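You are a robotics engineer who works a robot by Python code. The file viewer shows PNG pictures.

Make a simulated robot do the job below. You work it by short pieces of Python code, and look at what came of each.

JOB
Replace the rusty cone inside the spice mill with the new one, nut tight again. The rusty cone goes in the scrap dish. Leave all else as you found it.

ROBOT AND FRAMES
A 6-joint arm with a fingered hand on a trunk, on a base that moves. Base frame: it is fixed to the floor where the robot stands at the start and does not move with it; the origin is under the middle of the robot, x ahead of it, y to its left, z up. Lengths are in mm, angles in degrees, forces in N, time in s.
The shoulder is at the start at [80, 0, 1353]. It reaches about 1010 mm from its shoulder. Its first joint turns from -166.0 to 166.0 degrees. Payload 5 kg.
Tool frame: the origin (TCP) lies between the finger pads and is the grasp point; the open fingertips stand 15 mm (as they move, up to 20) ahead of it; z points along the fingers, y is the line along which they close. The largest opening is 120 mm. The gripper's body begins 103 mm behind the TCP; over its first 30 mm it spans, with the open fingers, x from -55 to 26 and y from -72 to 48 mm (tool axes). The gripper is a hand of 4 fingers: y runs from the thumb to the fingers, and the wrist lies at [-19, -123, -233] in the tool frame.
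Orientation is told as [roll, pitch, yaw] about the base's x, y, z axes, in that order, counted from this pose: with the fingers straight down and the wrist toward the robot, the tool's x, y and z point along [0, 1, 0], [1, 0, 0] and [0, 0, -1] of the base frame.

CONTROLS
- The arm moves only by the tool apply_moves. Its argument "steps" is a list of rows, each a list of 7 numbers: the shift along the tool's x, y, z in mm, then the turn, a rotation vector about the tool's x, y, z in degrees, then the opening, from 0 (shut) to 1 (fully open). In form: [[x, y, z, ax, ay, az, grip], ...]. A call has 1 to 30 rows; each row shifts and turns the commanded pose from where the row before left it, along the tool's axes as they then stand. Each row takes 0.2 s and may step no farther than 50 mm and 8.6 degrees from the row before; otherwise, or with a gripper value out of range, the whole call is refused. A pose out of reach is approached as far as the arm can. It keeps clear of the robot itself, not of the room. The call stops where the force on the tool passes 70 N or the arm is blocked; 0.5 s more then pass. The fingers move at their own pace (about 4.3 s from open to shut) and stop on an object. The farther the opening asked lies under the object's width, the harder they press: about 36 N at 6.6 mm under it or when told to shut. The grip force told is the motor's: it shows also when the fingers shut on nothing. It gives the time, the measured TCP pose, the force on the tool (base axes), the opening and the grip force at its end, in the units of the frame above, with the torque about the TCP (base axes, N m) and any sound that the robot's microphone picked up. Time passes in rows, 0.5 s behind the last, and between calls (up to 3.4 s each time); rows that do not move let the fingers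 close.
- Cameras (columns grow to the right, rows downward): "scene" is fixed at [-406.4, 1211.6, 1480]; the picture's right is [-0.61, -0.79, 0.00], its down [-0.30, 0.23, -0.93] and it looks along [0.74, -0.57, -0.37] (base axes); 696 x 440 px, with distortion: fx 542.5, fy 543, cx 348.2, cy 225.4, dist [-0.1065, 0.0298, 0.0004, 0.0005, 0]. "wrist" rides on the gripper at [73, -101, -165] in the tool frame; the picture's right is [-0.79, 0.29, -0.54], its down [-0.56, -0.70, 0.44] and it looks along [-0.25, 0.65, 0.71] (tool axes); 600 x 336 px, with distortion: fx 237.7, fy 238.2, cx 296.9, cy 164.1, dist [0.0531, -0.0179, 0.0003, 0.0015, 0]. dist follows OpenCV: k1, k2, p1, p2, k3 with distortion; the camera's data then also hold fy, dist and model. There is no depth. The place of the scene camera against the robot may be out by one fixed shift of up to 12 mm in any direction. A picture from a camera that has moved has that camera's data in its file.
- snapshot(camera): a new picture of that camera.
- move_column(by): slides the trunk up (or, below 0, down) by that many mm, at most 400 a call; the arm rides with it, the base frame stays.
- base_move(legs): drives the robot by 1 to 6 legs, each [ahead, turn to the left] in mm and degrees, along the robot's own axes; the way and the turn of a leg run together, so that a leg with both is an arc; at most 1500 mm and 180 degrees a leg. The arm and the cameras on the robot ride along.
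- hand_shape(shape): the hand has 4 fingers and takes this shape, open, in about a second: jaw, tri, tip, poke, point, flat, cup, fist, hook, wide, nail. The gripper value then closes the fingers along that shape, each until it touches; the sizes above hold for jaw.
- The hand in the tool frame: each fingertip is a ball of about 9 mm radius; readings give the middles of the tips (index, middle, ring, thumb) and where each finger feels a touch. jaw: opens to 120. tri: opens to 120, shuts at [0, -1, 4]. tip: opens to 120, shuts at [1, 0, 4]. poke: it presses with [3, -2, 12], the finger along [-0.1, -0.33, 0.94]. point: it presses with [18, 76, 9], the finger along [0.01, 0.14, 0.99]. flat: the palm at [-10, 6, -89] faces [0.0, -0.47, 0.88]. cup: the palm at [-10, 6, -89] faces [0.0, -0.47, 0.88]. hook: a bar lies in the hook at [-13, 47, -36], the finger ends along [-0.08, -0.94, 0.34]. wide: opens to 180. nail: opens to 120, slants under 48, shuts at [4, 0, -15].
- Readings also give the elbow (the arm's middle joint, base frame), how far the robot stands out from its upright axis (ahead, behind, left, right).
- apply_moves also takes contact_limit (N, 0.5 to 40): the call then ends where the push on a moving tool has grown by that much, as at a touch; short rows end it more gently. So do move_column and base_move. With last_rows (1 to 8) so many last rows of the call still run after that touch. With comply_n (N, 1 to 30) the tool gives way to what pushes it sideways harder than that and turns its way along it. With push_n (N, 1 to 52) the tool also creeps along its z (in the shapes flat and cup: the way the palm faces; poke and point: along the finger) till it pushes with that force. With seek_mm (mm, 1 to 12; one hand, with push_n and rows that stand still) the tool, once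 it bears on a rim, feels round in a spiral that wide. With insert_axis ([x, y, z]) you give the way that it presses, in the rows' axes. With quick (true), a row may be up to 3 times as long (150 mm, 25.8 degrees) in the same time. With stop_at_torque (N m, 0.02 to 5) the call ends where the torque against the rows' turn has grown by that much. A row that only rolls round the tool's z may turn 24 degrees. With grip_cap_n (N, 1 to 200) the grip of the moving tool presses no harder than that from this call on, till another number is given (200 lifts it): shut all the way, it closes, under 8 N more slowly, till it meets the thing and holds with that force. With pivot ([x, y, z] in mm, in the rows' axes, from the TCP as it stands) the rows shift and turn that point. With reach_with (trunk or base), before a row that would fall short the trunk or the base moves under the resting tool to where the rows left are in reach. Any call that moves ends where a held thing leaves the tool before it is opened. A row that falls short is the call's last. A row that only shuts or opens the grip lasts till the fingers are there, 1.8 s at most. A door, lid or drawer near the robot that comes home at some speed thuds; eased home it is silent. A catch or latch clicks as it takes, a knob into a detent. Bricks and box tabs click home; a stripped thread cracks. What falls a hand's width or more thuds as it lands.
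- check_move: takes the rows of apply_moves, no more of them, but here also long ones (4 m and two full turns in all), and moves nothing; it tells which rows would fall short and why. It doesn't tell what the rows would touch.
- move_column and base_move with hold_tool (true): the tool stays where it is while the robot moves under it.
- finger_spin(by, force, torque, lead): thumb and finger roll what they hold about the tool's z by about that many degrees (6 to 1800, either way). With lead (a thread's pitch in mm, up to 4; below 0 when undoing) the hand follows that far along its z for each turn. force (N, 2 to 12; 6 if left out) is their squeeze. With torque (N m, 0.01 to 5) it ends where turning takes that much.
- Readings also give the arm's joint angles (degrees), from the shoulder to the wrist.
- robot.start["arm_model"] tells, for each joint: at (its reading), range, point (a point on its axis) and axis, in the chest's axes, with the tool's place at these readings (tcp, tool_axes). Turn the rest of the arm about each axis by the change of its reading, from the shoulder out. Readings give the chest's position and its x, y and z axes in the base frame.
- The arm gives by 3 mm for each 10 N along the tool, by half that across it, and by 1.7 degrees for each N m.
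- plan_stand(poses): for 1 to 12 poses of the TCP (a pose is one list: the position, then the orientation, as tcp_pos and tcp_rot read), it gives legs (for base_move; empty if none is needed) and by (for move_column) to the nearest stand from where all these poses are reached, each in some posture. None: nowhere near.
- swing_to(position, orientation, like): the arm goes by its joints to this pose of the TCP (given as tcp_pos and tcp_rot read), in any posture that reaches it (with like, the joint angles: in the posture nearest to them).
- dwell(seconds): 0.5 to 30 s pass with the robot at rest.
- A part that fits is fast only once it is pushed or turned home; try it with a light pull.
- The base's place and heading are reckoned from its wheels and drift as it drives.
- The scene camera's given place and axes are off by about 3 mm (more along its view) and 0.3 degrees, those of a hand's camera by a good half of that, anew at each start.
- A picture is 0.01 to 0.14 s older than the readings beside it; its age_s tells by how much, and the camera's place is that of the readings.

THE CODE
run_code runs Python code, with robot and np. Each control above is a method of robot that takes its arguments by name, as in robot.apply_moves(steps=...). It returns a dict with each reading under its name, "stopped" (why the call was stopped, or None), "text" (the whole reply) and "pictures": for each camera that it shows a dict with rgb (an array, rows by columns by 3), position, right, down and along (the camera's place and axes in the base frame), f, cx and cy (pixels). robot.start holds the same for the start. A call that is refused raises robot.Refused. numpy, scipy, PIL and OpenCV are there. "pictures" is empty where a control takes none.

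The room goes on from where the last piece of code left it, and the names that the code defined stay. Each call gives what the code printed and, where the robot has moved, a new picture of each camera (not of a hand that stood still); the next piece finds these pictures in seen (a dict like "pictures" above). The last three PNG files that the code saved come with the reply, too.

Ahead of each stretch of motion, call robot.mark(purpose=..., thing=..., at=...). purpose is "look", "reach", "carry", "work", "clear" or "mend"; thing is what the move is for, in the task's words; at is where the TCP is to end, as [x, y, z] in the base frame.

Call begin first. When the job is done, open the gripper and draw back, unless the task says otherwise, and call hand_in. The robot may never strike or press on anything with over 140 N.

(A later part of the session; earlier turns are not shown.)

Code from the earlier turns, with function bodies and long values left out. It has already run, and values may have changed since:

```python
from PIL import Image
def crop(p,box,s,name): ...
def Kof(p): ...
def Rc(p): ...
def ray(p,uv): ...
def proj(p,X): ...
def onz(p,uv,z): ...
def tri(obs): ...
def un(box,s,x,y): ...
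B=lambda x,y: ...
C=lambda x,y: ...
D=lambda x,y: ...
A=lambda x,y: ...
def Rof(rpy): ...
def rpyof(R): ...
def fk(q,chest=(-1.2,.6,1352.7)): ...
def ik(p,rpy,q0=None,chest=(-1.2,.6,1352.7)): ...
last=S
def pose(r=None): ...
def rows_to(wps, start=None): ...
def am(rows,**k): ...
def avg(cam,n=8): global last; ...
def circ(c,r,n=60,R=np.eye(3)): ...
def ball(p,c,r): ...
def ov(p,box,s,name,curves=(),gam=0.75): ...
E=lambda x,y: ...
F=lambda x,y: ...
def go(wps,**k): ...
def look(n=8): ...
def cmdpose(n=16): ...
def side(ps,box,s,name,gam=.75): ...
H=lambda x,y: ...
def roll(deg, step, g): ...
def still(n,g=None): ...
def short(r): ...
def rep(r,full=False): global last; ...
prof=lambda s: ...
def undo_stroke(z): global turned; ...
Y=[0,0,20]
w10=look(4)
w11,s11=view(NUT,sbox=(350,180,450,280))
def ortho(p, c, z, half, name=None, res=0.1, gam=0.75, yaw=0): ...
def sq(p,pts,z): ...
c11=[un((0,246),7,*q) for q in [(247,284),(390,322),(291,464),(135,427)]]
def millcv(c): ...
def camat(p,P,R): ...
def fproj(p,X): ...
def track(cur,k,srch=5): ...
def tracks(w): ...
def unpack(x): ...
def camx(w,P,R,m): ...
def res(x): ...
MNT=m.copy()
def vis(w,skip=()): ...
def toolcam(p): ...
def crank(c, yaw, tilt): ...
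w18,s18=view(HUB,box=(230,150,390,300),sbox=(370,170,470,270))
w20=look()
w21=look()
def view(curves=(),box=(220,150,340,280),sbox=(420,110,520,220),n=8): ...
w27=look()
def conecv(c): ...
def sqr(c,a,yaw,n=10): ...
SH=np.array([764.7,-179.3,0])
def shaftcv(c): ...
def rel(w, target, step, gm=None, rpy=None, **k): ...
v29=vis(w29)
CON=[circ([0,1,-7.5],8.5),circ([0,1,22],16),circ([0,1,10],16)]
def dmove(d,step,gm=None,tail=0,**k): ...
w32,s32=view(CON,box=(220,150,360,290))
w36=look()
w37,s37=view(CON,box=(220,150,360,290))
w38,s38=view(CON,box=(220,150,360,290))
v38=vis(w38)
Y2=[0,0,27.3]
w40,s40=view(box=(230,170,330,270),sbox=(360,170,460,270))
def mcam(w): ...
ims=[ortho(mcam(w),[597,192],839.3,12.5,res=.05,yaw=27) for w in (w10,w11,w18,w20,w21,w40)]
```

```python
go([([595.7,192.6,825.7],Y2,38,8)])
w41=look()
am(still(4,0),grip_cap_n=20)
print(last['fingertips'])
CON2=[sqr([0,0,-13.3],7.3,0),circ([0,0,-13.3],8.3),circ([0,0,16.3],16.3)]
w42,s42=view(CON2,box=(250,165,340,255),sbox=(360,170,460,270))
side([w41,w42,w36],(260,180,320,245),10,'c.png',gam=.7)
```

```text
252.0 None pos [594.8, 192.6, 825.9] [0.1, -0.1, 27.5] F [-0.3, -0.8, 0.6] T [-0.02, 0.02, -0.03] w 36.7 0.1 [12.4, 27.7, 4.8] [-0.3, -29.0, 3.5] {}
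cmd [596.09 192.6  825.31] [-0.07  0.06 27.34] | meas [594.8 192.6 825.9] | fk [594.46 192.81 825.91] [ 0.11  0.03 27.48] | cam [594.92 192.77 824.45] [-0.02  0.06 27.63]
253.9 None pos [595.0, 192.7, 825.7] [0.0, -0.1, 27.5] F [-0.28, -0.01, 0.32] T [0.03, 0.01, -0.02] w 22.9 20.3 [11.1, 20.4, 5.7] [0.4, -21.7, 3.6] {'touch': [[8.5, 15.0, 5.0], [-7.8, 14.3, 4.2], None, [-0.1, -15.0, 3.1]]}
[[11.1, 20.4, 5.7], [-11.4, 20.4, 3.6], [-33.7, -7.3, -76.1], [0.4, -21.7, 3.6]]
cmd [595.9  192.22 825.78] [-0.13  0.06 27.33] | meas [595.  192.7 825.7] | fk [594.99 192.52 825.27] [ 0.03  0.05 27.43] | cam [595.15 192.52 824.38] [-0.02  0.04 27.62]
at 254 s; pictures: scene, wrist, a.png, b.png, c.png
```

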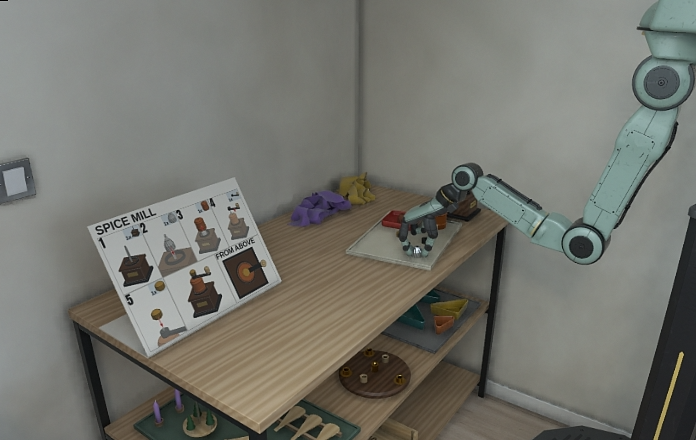

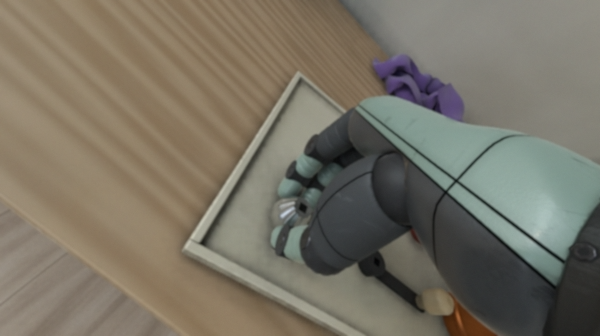

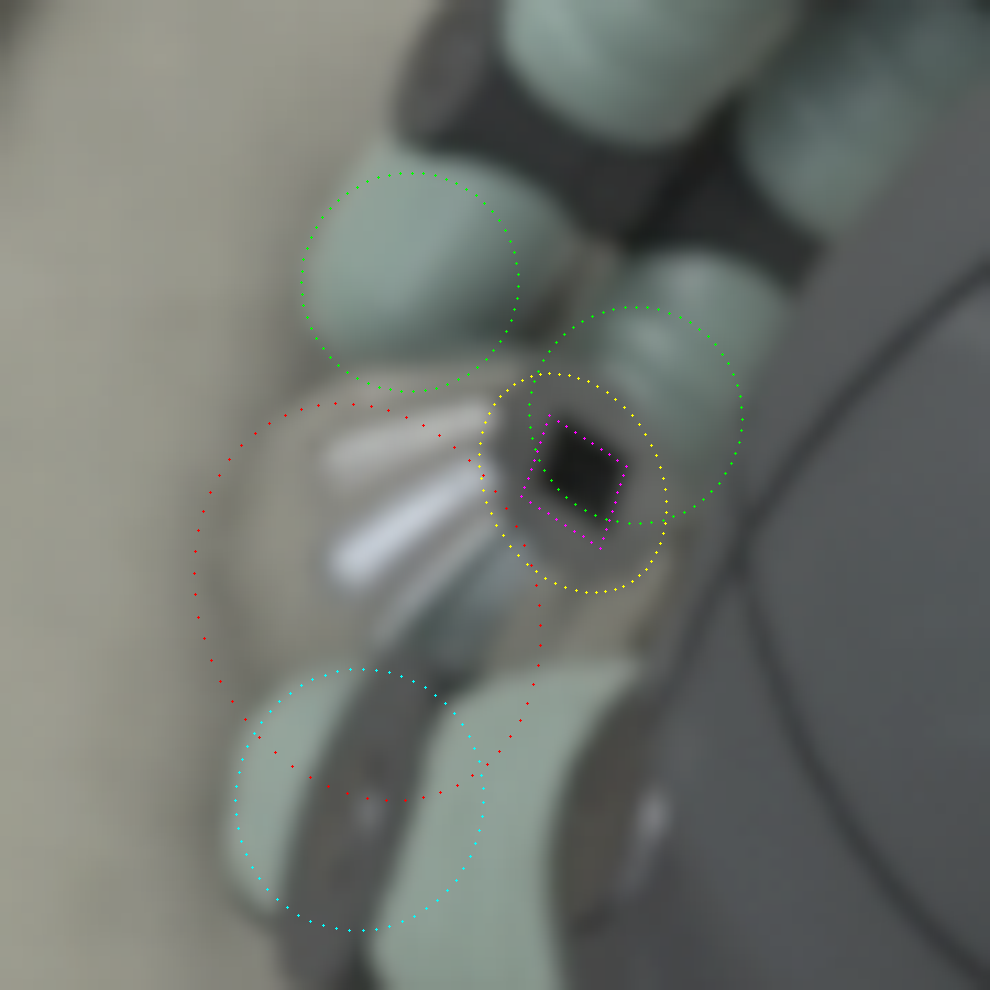

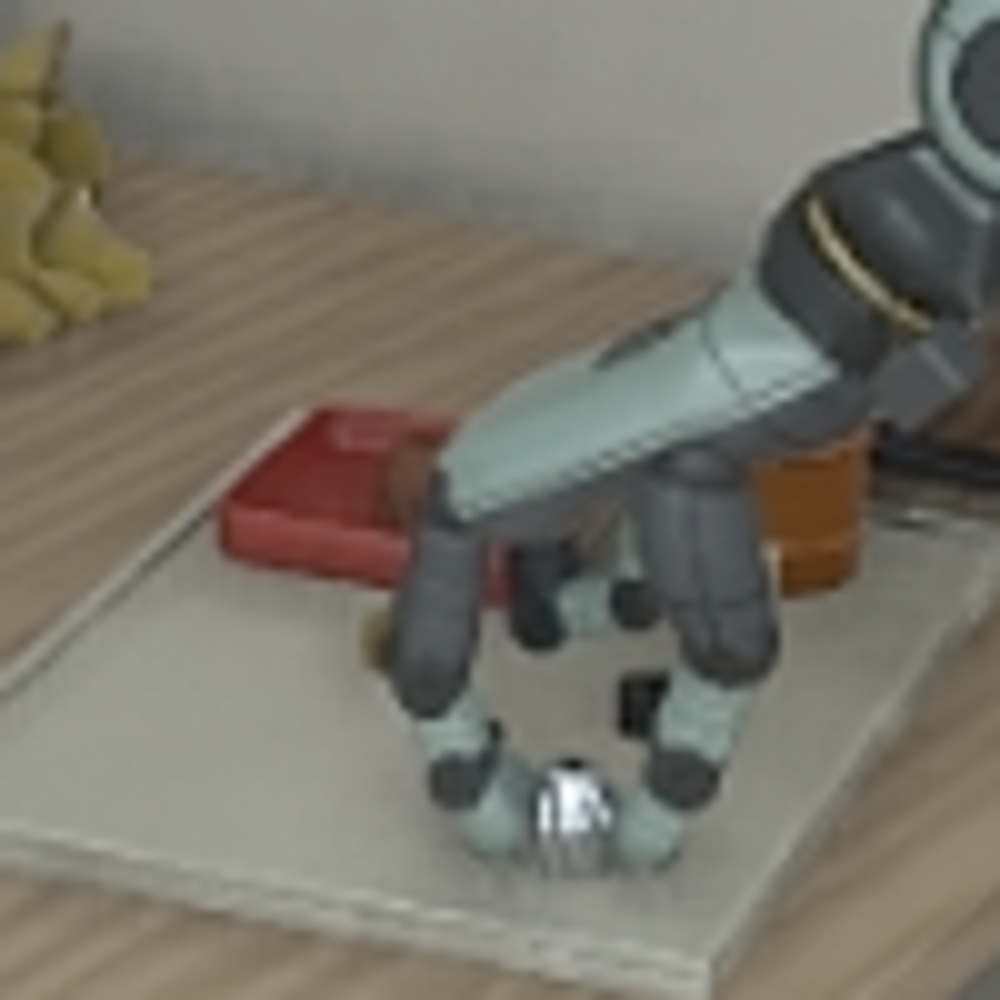

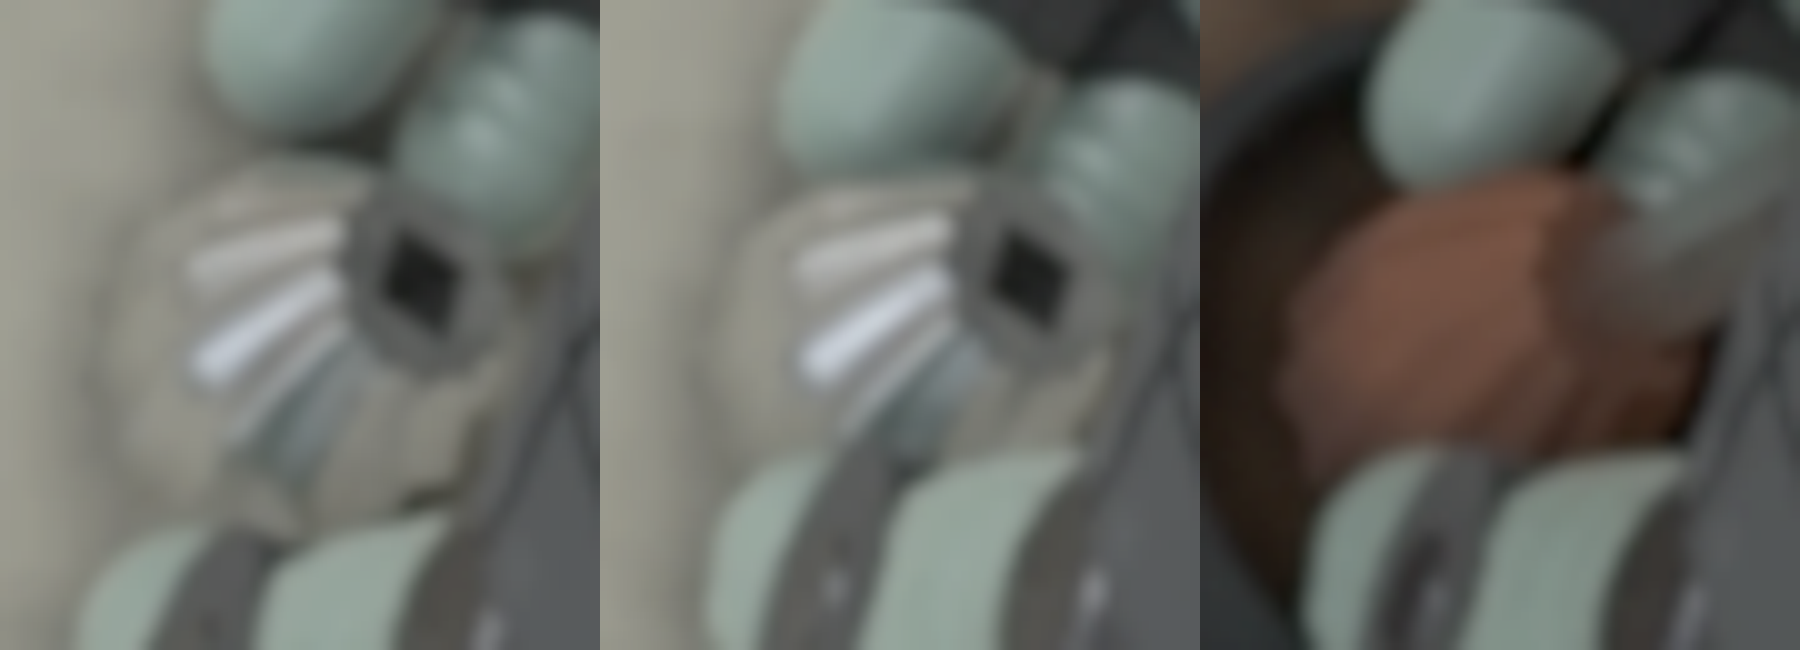

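```python
robot.mark(purpose='carry',thing='new cone',at=[765,-179.3,901])
go([([596,192,850],Y2,0,9),([610,165,915],Y2,0,28),([720,-70,1003],[0,0,22],0,42),([760,-168,1006],Y,0,28),([765,-179.2,1001],Y,0,7),([765,-179.2,990],Y,0,4)])
w43,s43=view(CON2,box=(240,165,340,265));v43=vis(w43)
side([w42,w43,w38],(260,180,320,245),10,'c.png',gam=.7)
```

```text
258.8 None pos [766.2, -179.5, 989.2] [-0.4, 0.0, 20.1] F [-0.8, 0.4, -2.1] T [-0.02, 0.0, -0.02] w 23.0 20.3 [11.1, 20.4, 5.7] [0.4, -21.7, 3.6] {'touch': [[7.6, 14.9, 5.3], [-7.6, 14.7, 4.4], None, [-0.3, -15.4, 3.2]]}
cmd [ 765.05 -179.03  990.42] [ 0.03 -0.06 20.  ] | meas [ 766.2 -179.5  989.2] | fk [ 764.84 -178.35  990.08] [-0.35  0.07 20.25] | cam [ 764.73 -179.72  988.91] [-0.5  -0.03 20.19]
vis [ 765.78 -179.06  989.95] [-0.38  0.02 20.18] 10 rms 0.6
at 259 s; pictures: scene, wrist, a.png, b.png, c.png
```

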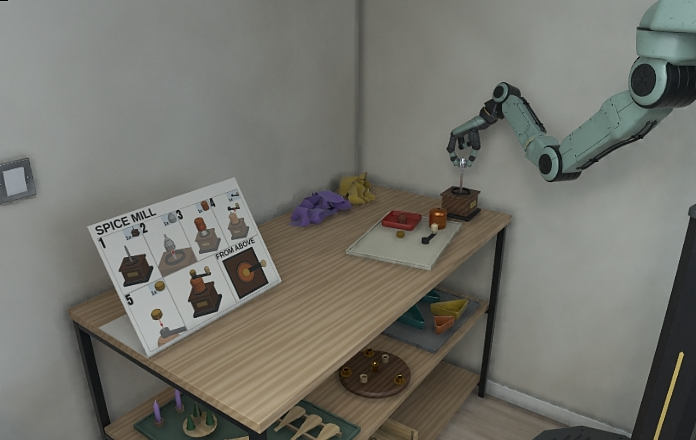

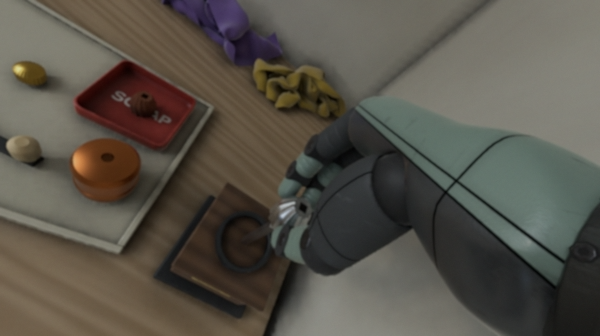

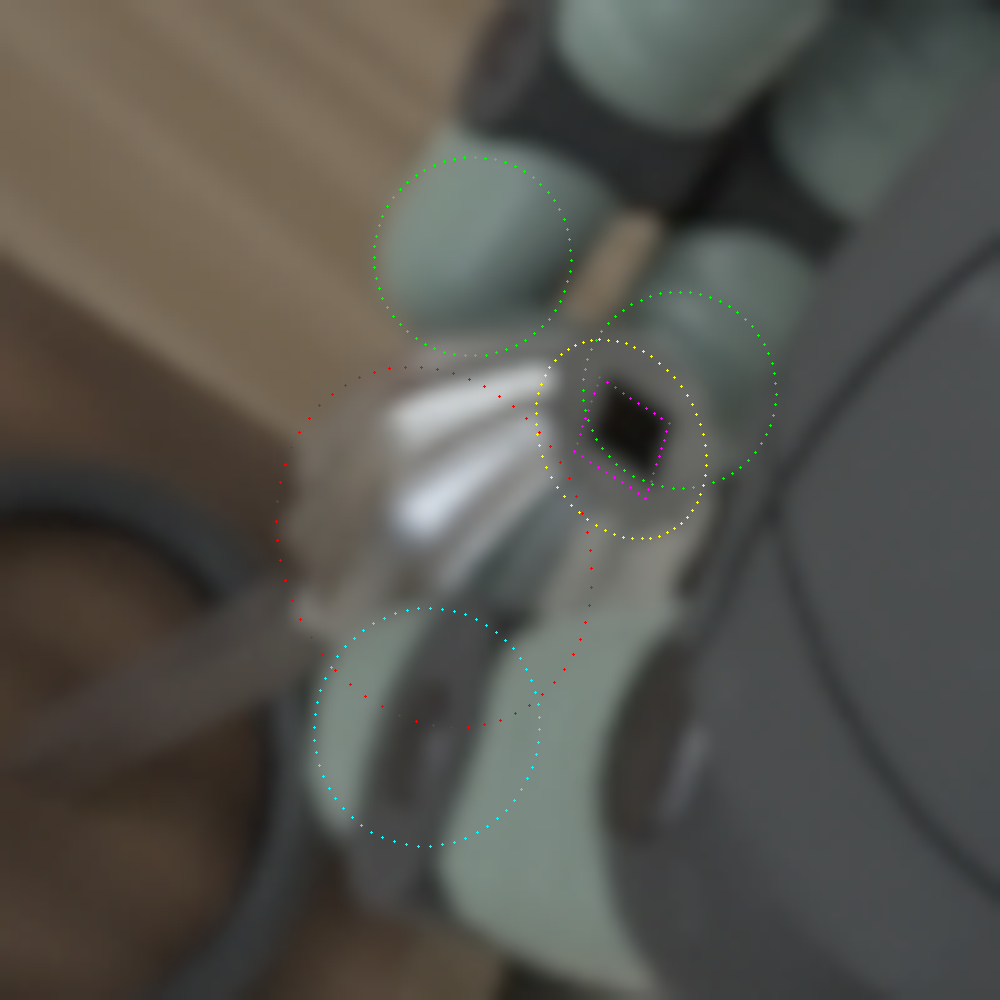

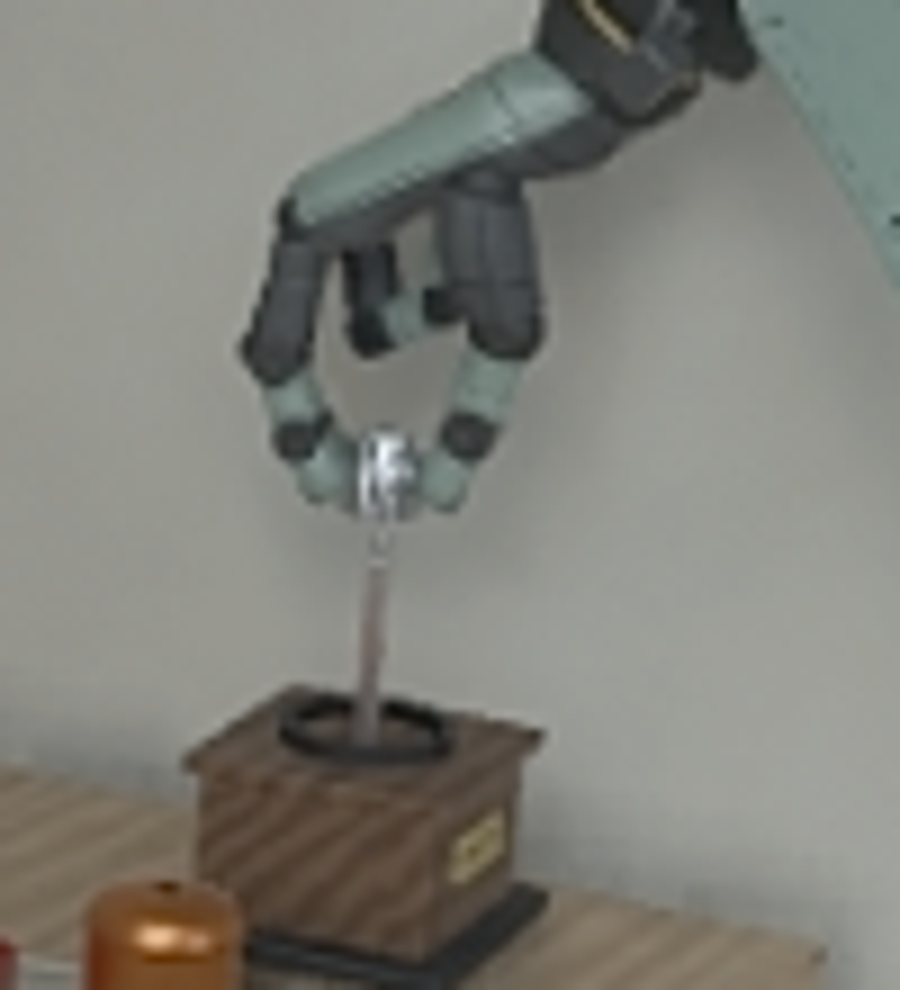

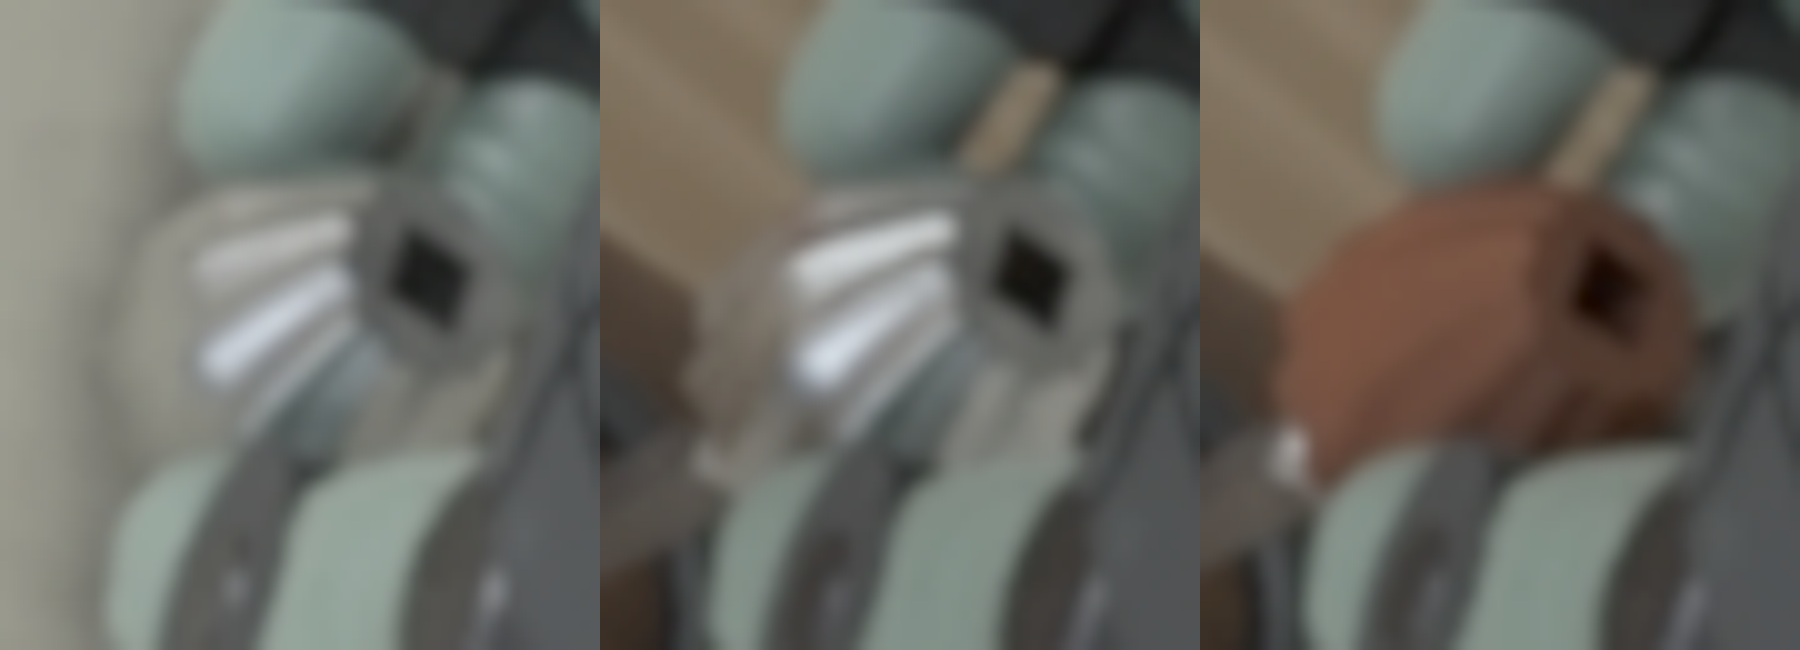

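```python
t=toolcam(w43)
hn=onz(t,un((260,180),10,430,282),-13.3);hr=onz(t,un((260,180),10,412,291),-11.8);print(hn,hr)
print('new bottom',w43['Pv']+w43['Rv']@(hn+[0,0,29.6]),'rusty on shaft',w37['Pv']+w37['Rv']@hr,w36['Pv']+w36['Rv']@hr)
print(tri([(mcam(w40),un((230,170),10,502,498)),(mcam(w41),un((260,180),10,421,286)),(mcam(w11),np.mean(c11,0))]))
ov(v43,(230,200,300,260),14,'a.png',[sqr(SH+[0,0,z],7,19.7) for z in (882,920,955)]+[circ(SH+[0,0,965],3,20)],gam=.6)
ov(v38,(230,200,300,260),14,'b.png',[sqr(SH+[0,0,z],7,19.7) for z in (882,920,955)]+[circ(SH+[0,0,965],3,20)],gam=.6)
```

```text
[ -0.52   0.82 -13.3 ] [  0.05   0.14 -11.8 ]
new bottom [ 766.76 -179.37  973.65] rusty on shaft [ 765.5  -179.14  914.81] [ 765.77 -178.67  911.52]
(array([595.93, 193.08, 837.43]), [np.float64(0.5368869586548456), np.float64(0.5946126513022413), np.float64(0.11777761175895023)])
at 259 s; pictures: a.png, b.png
```

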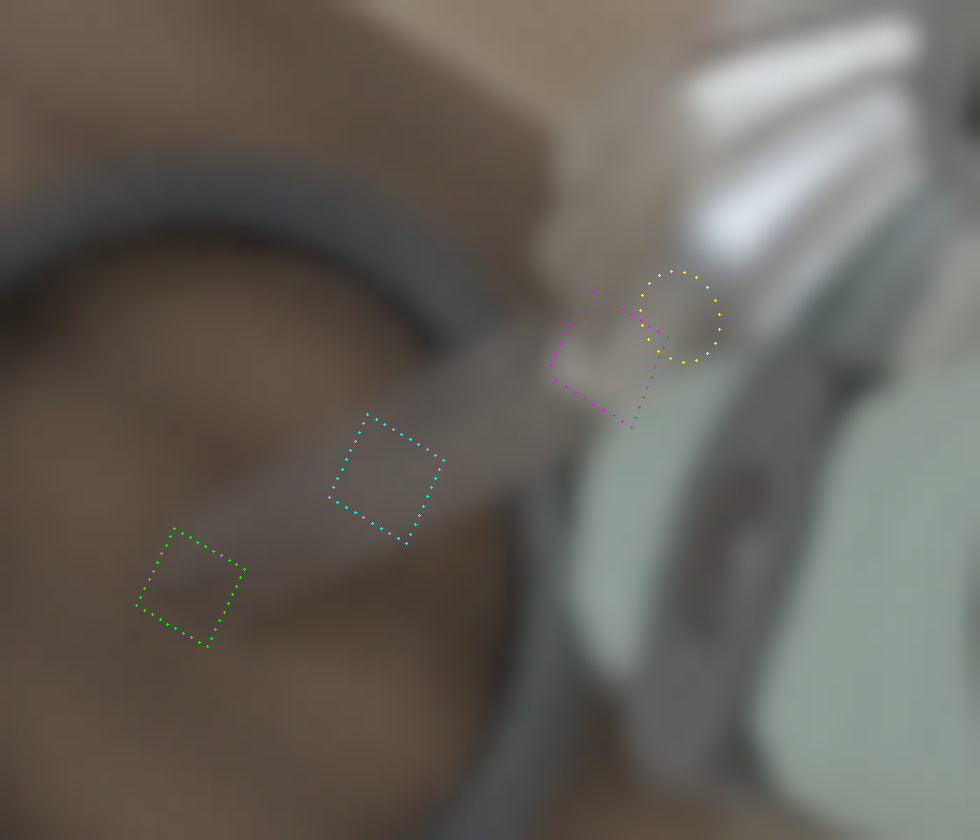

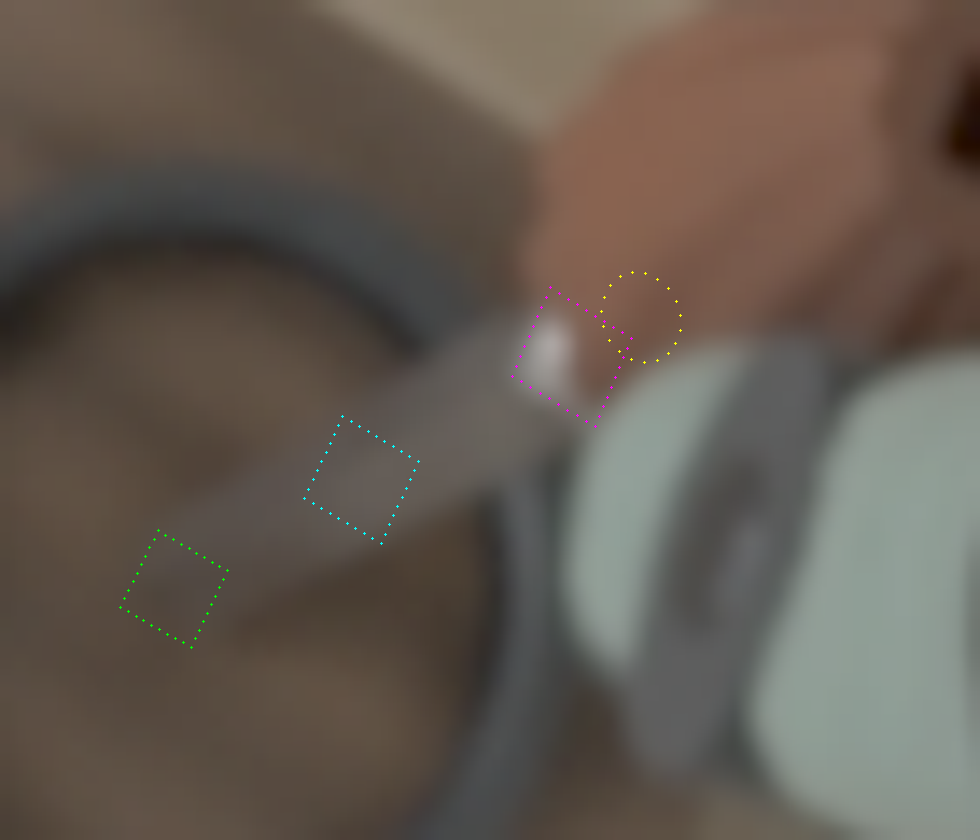

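```python
R_=Rof(Y)
rows=rows_to([([-1.3,.2,-4],None,None,2),([-1.3,.2,-30],None,None,2)],(np.zeros(3),R_))
am(rows,contact_limit=3)
w44,s44=view(CON2,box=(240,165,340,265));v44=vis(w44)
```

```text
262.3 None pos [764.8, -179.4, 959.3] [-0.4, 0.1, 20.1] F [-0.9, -0.1, 0.0] T [0.0, 0.05, -0.05] w 23.0 19.8 [11.1, 20.4, 5.7] [-0.8, -23.0, 2.8] {'touch': [[8.0, 15.8, 5.3], [-7.7, 15.3, 4.5], None, [-1.1, -15.4, 2.2]]}
cmd [ 764.1  -178.77  960.21] [-0.02 -0.14 20.01] | meas [ 764.8 -179.4  959.3] | fk [ 764.16 -179.53  959.95] [-0.37  0.07 20.15] | cam [ 764.06 -179.52  957.54] [-0.52  0.01 20.18]
vis [ 765.31 -179.17  959.73] [-0.39  0.13 20.17] 9 rms 0.67
at 262 s; pictures: scene, wrist, a.png, b.png
```

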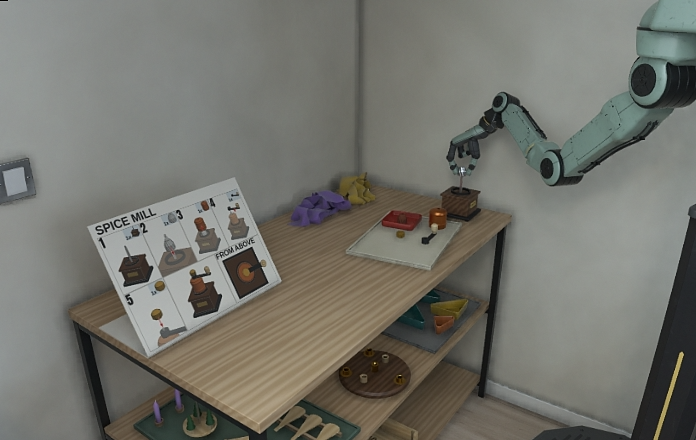

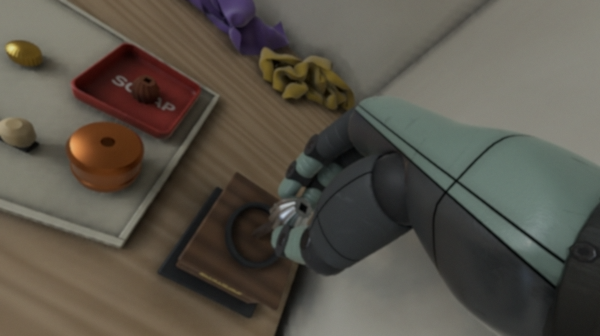

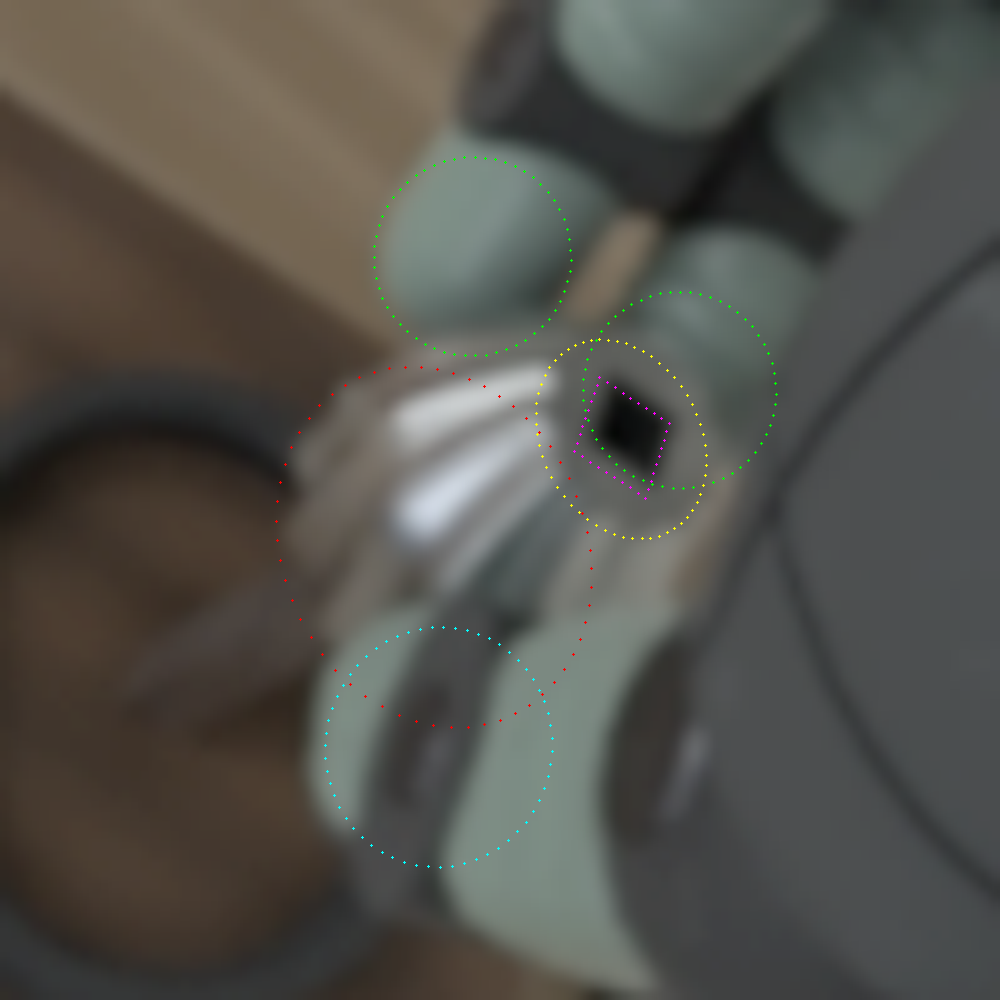

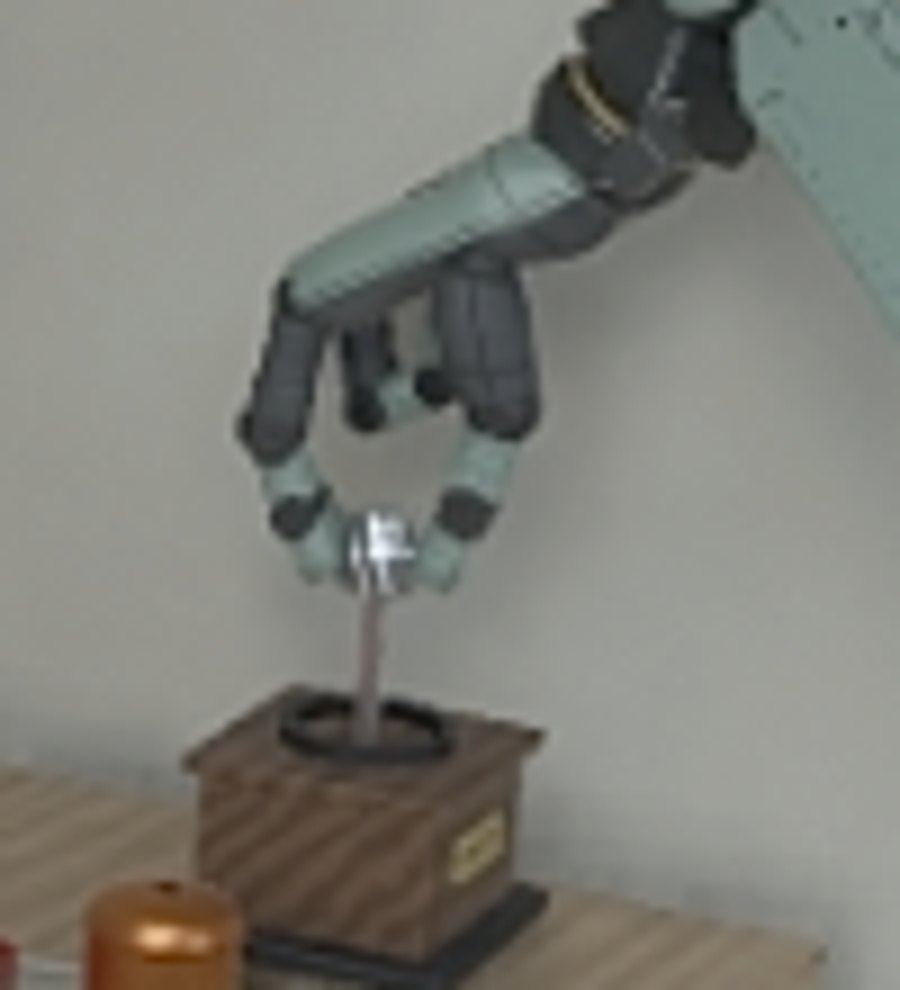

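```python
am(rows_to([([0,-.2,-52],None,None,5),([0,-.2,-68],None,None,2.7)],(np.zeros(3),R_)),contact_limit=7)
w45,s45=view(CON2,box=(240,165,340,265));v45=vis(w45)
```

```text
266.3 stopped in row 17: the force on the tool changed by as much as was asked; the commanded pose now lies on the row's line, as far along as the tool got pos [764.1, -180.7, 898.8] [-0.4, 0.0, 20.1] F [0.4, -0.8, 1.7] T [-0.01, -0.03, -0.02] w 23.2 19.9 [11.1, 20.4, 5.7] [-0.8, -23.0, 2.8] {'touch': [[7.9, 13.2, 5.9], [-8.3, 14.9, 3.9], None, [0.0, -16.9, 4.1]], 'stopped in row 17': "the force on the tool changed by as much as was asked; the commanded pose now lies on the row's line, as far along as the tool got"}
cmd [ 764.01 -178.94  900.1 ] [-0.04  0.02 20.07] | meas [ 764.1 -180.7  898.8] | fk [ 764.19 -179.51  900.97] [-0.47 -0.1  20.15] | cam [ 764.43 -180.32  898.71] [-0.59  0.01 20.17]
vis [ 765.31 -178.82  900.07] [-0.34  0.01 20.17] 8 rms 1.32
at 266 s; pictures: scene, wrist, a.png, b.png
```

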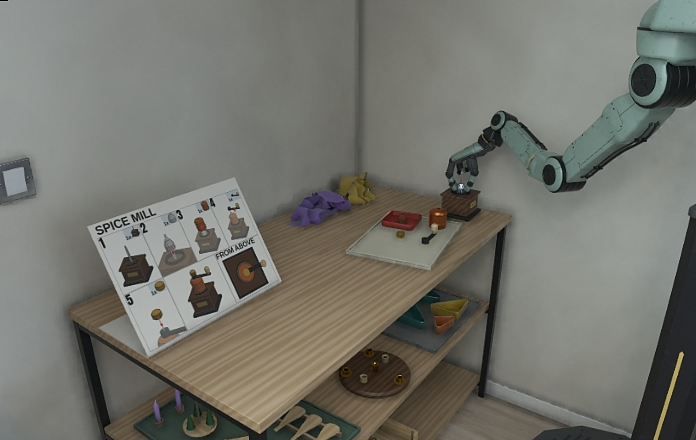

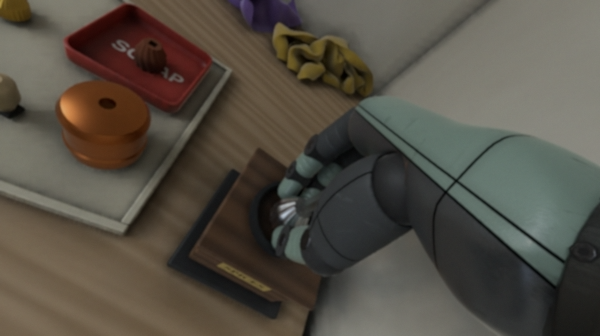

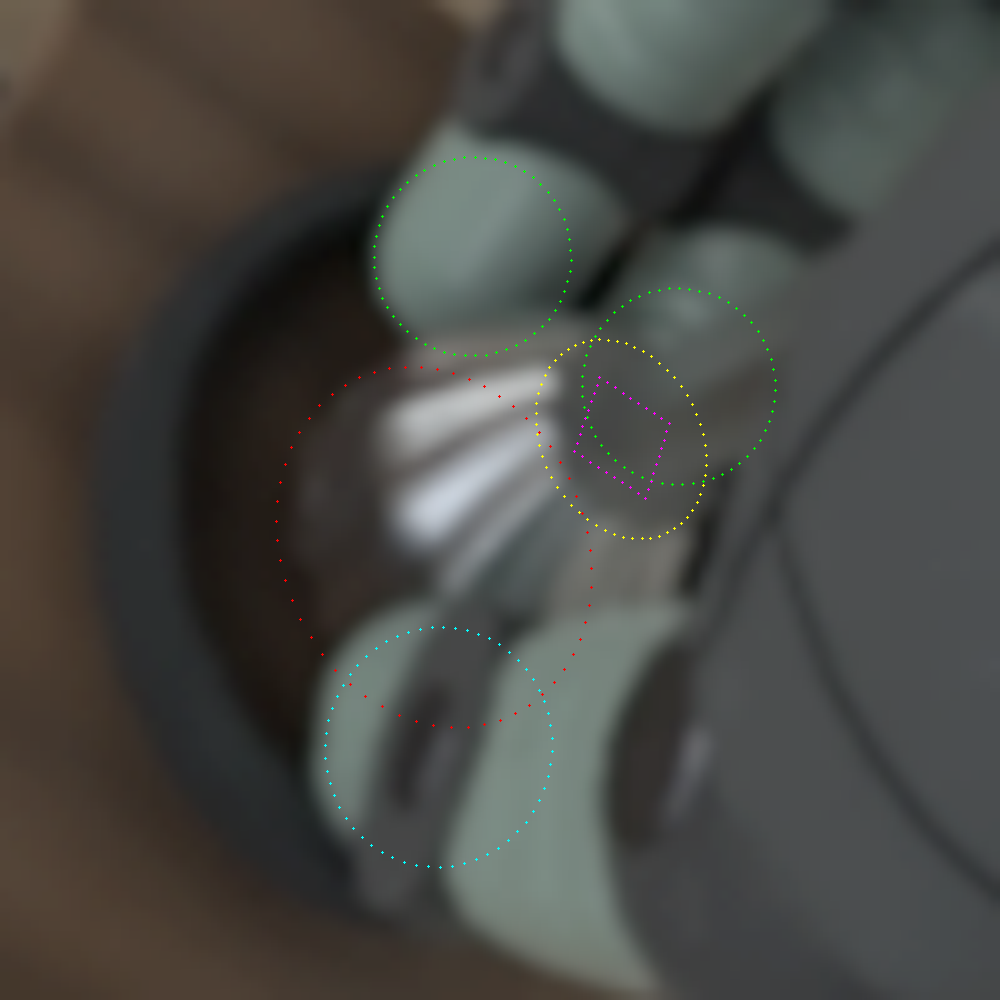

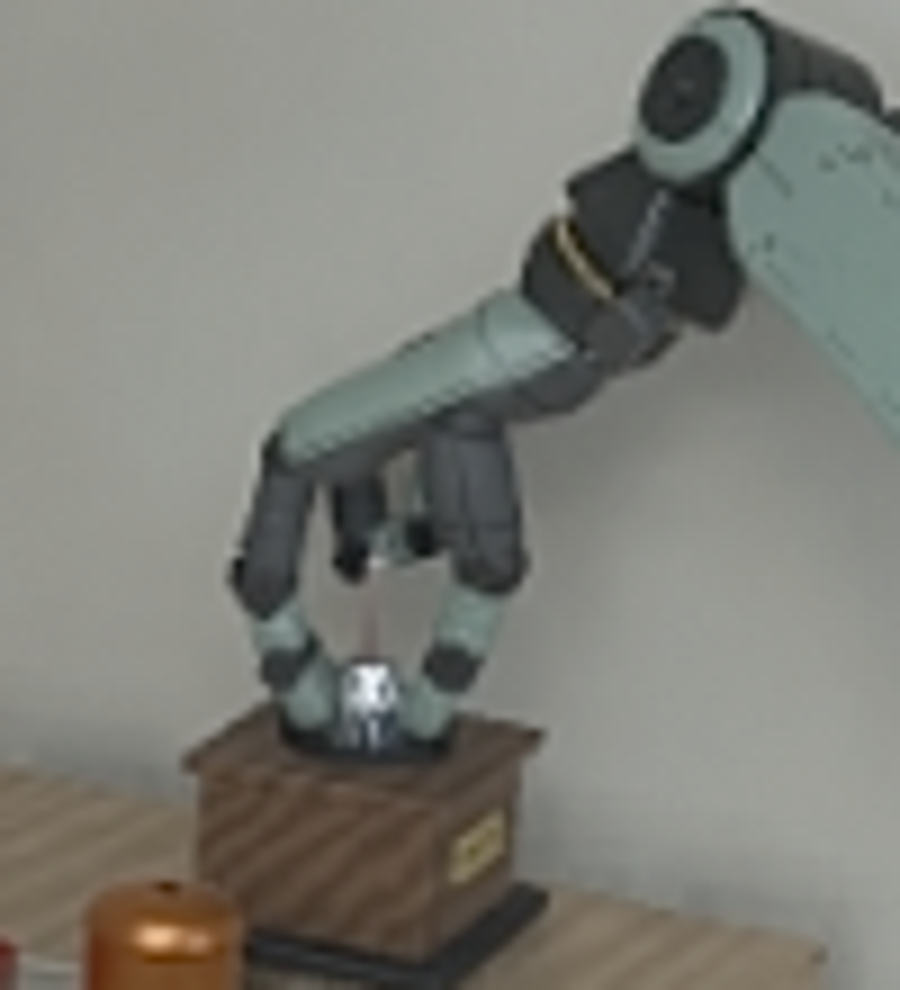

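```python
robot.mark(purpose='clear',thing='new cone',at=[764,-179,990])
am(still(1,30/120)+[[0,0,-4,0,0,0,32/120],[0,0,-5,0,0,0,40/120]])
w46,s46=view(box=(240,165,340,265));v46=vis(w46)
cv=[circ(SH+[.5,0,911],8.2),circ(SH+[.5,0,882],16.3)]
ov(v29,(255,180,325,250),12,'a.png',cv,gam=.55);ov(v46,(255,180,325,250),12,'b.png',cv,gam=.55)
side([s32,s45,s46],(448,175,474,200),20,'c.png')
```

```text
268.0 None pos [764.0, -179.0, 908.2] [0.0, 0.0, 20.1] F [0.2, 0.0, -0.3] T [0.0, 0.02, -0.02] w 42.8 0.0 [11.2, 30.9, 5.3] [-0.1, -31.9, 4.4] {}
cmd [ 763.87 -178.98  909.08] [ 0.01 -0.13 19.95] | meas [ 764.  -179.   908.2] | fk [ 762.94 -177.89  908.85] [-0.07  0.02 20.17] | cam [ 763.54 -178.34  906.  ] [-0.1   0.   20.16]
vis [ 764.3  -177.61  908.62] [ 0.03  0.05 20.15] 8 rms 1.24
at 268 s; pictures: scene, wrist, a.png, b.png, c.png
```

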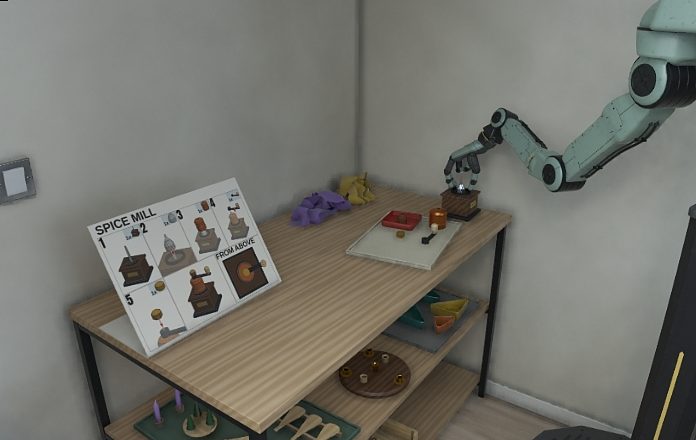

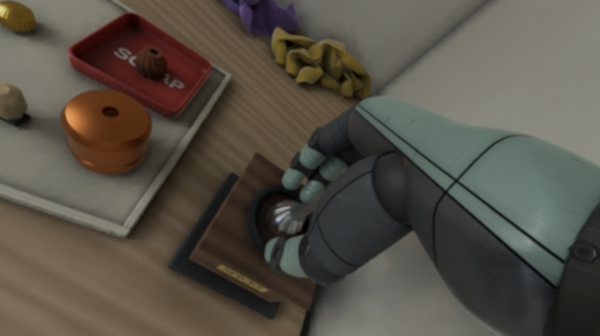

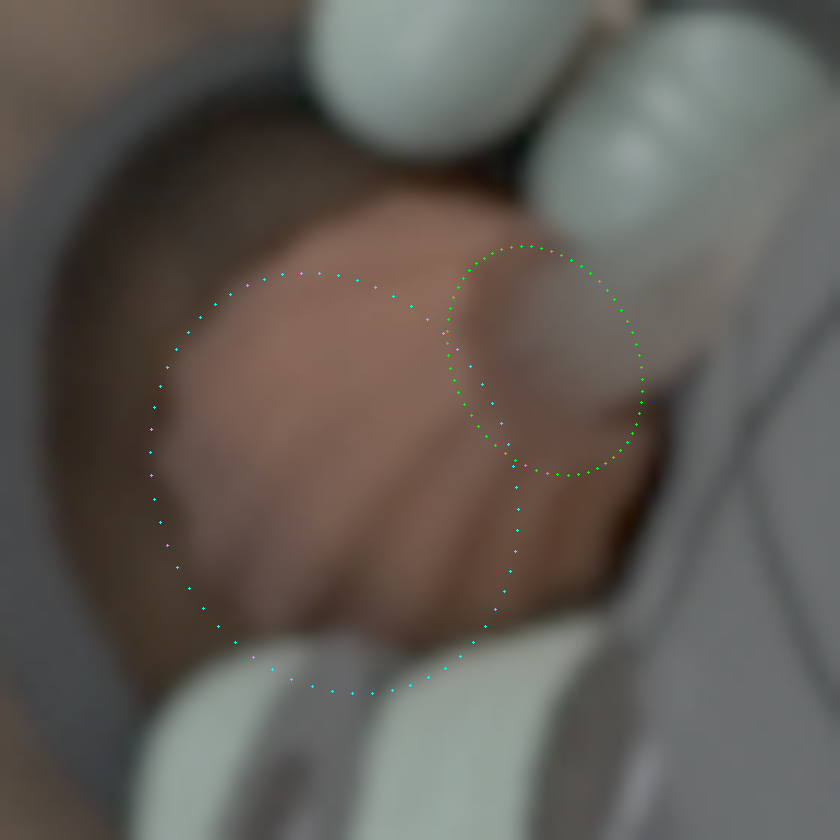

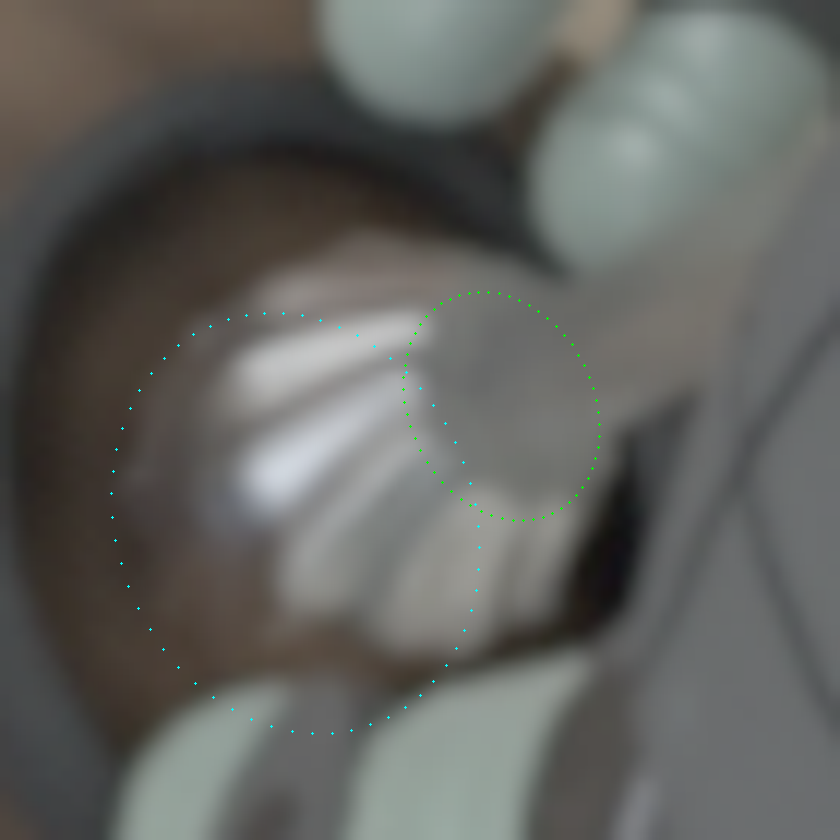

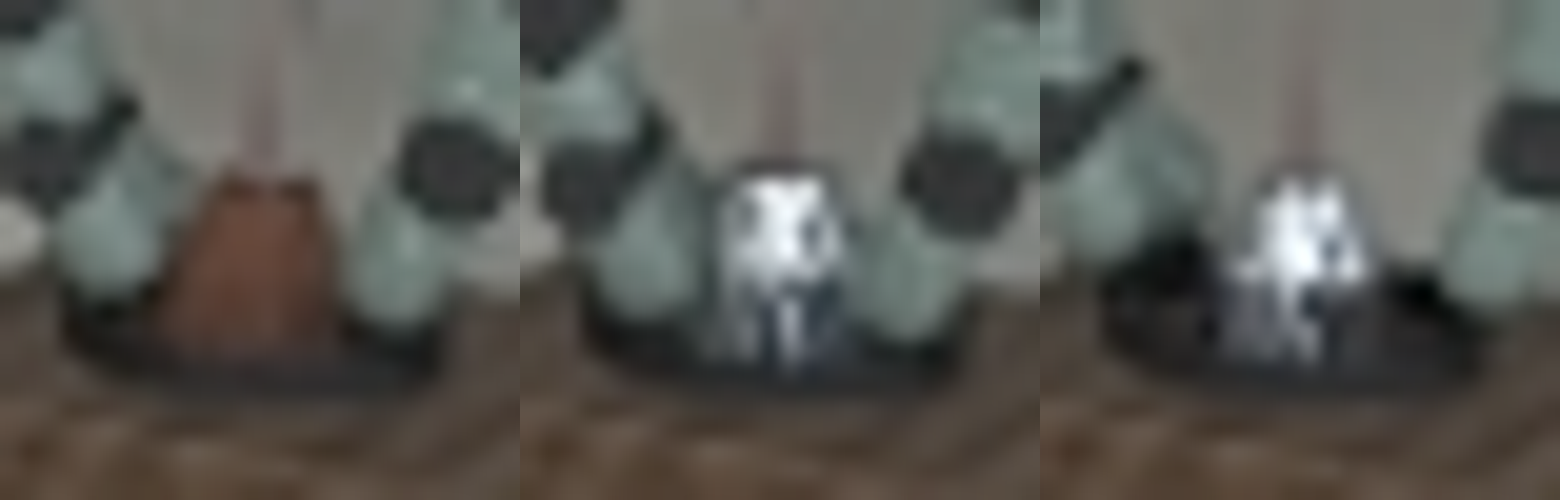

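```python
robot.mark(purpose='reach',thing='housing',at=[717.3,-18.6,854.5])
go([([764,-179,986],Y,60,20),([752,-140,994],Y,72,22),([722,-35,945],Y,72,40),([717.3,-18.6,905],Y,72,22),([717.3,-18.6,880],Y,72,13),([717.3,-18.6,854.6],Y,70,7)])
w47=look()
side([w27,w47],(230,160,330,270),8,'c.png')
```

```text
271.9 None pos [716.8, -19.8, 856.4] [0.0, 0.0, 20.1] F [0.2, 0.6, -0.7] T [-0.02, 0.0, 0.02] w 69.6 0.1 [10.7, 44.5, 4.9] [-0.1, -44.7, 3.8] {}
cmd [717.05 -18.19 854.64] [ 0.06  0.09 19.99] | meas [716.8 -19.8 856.4] | fk [715.7  -19.41 855.63] [ 0.01  0.07 20.09] | cam [717.14 -19.54 855.6 ] [-0.1  -0.08 20.1 ]
at 272 s; pictures: scene, wrist, c.png
```

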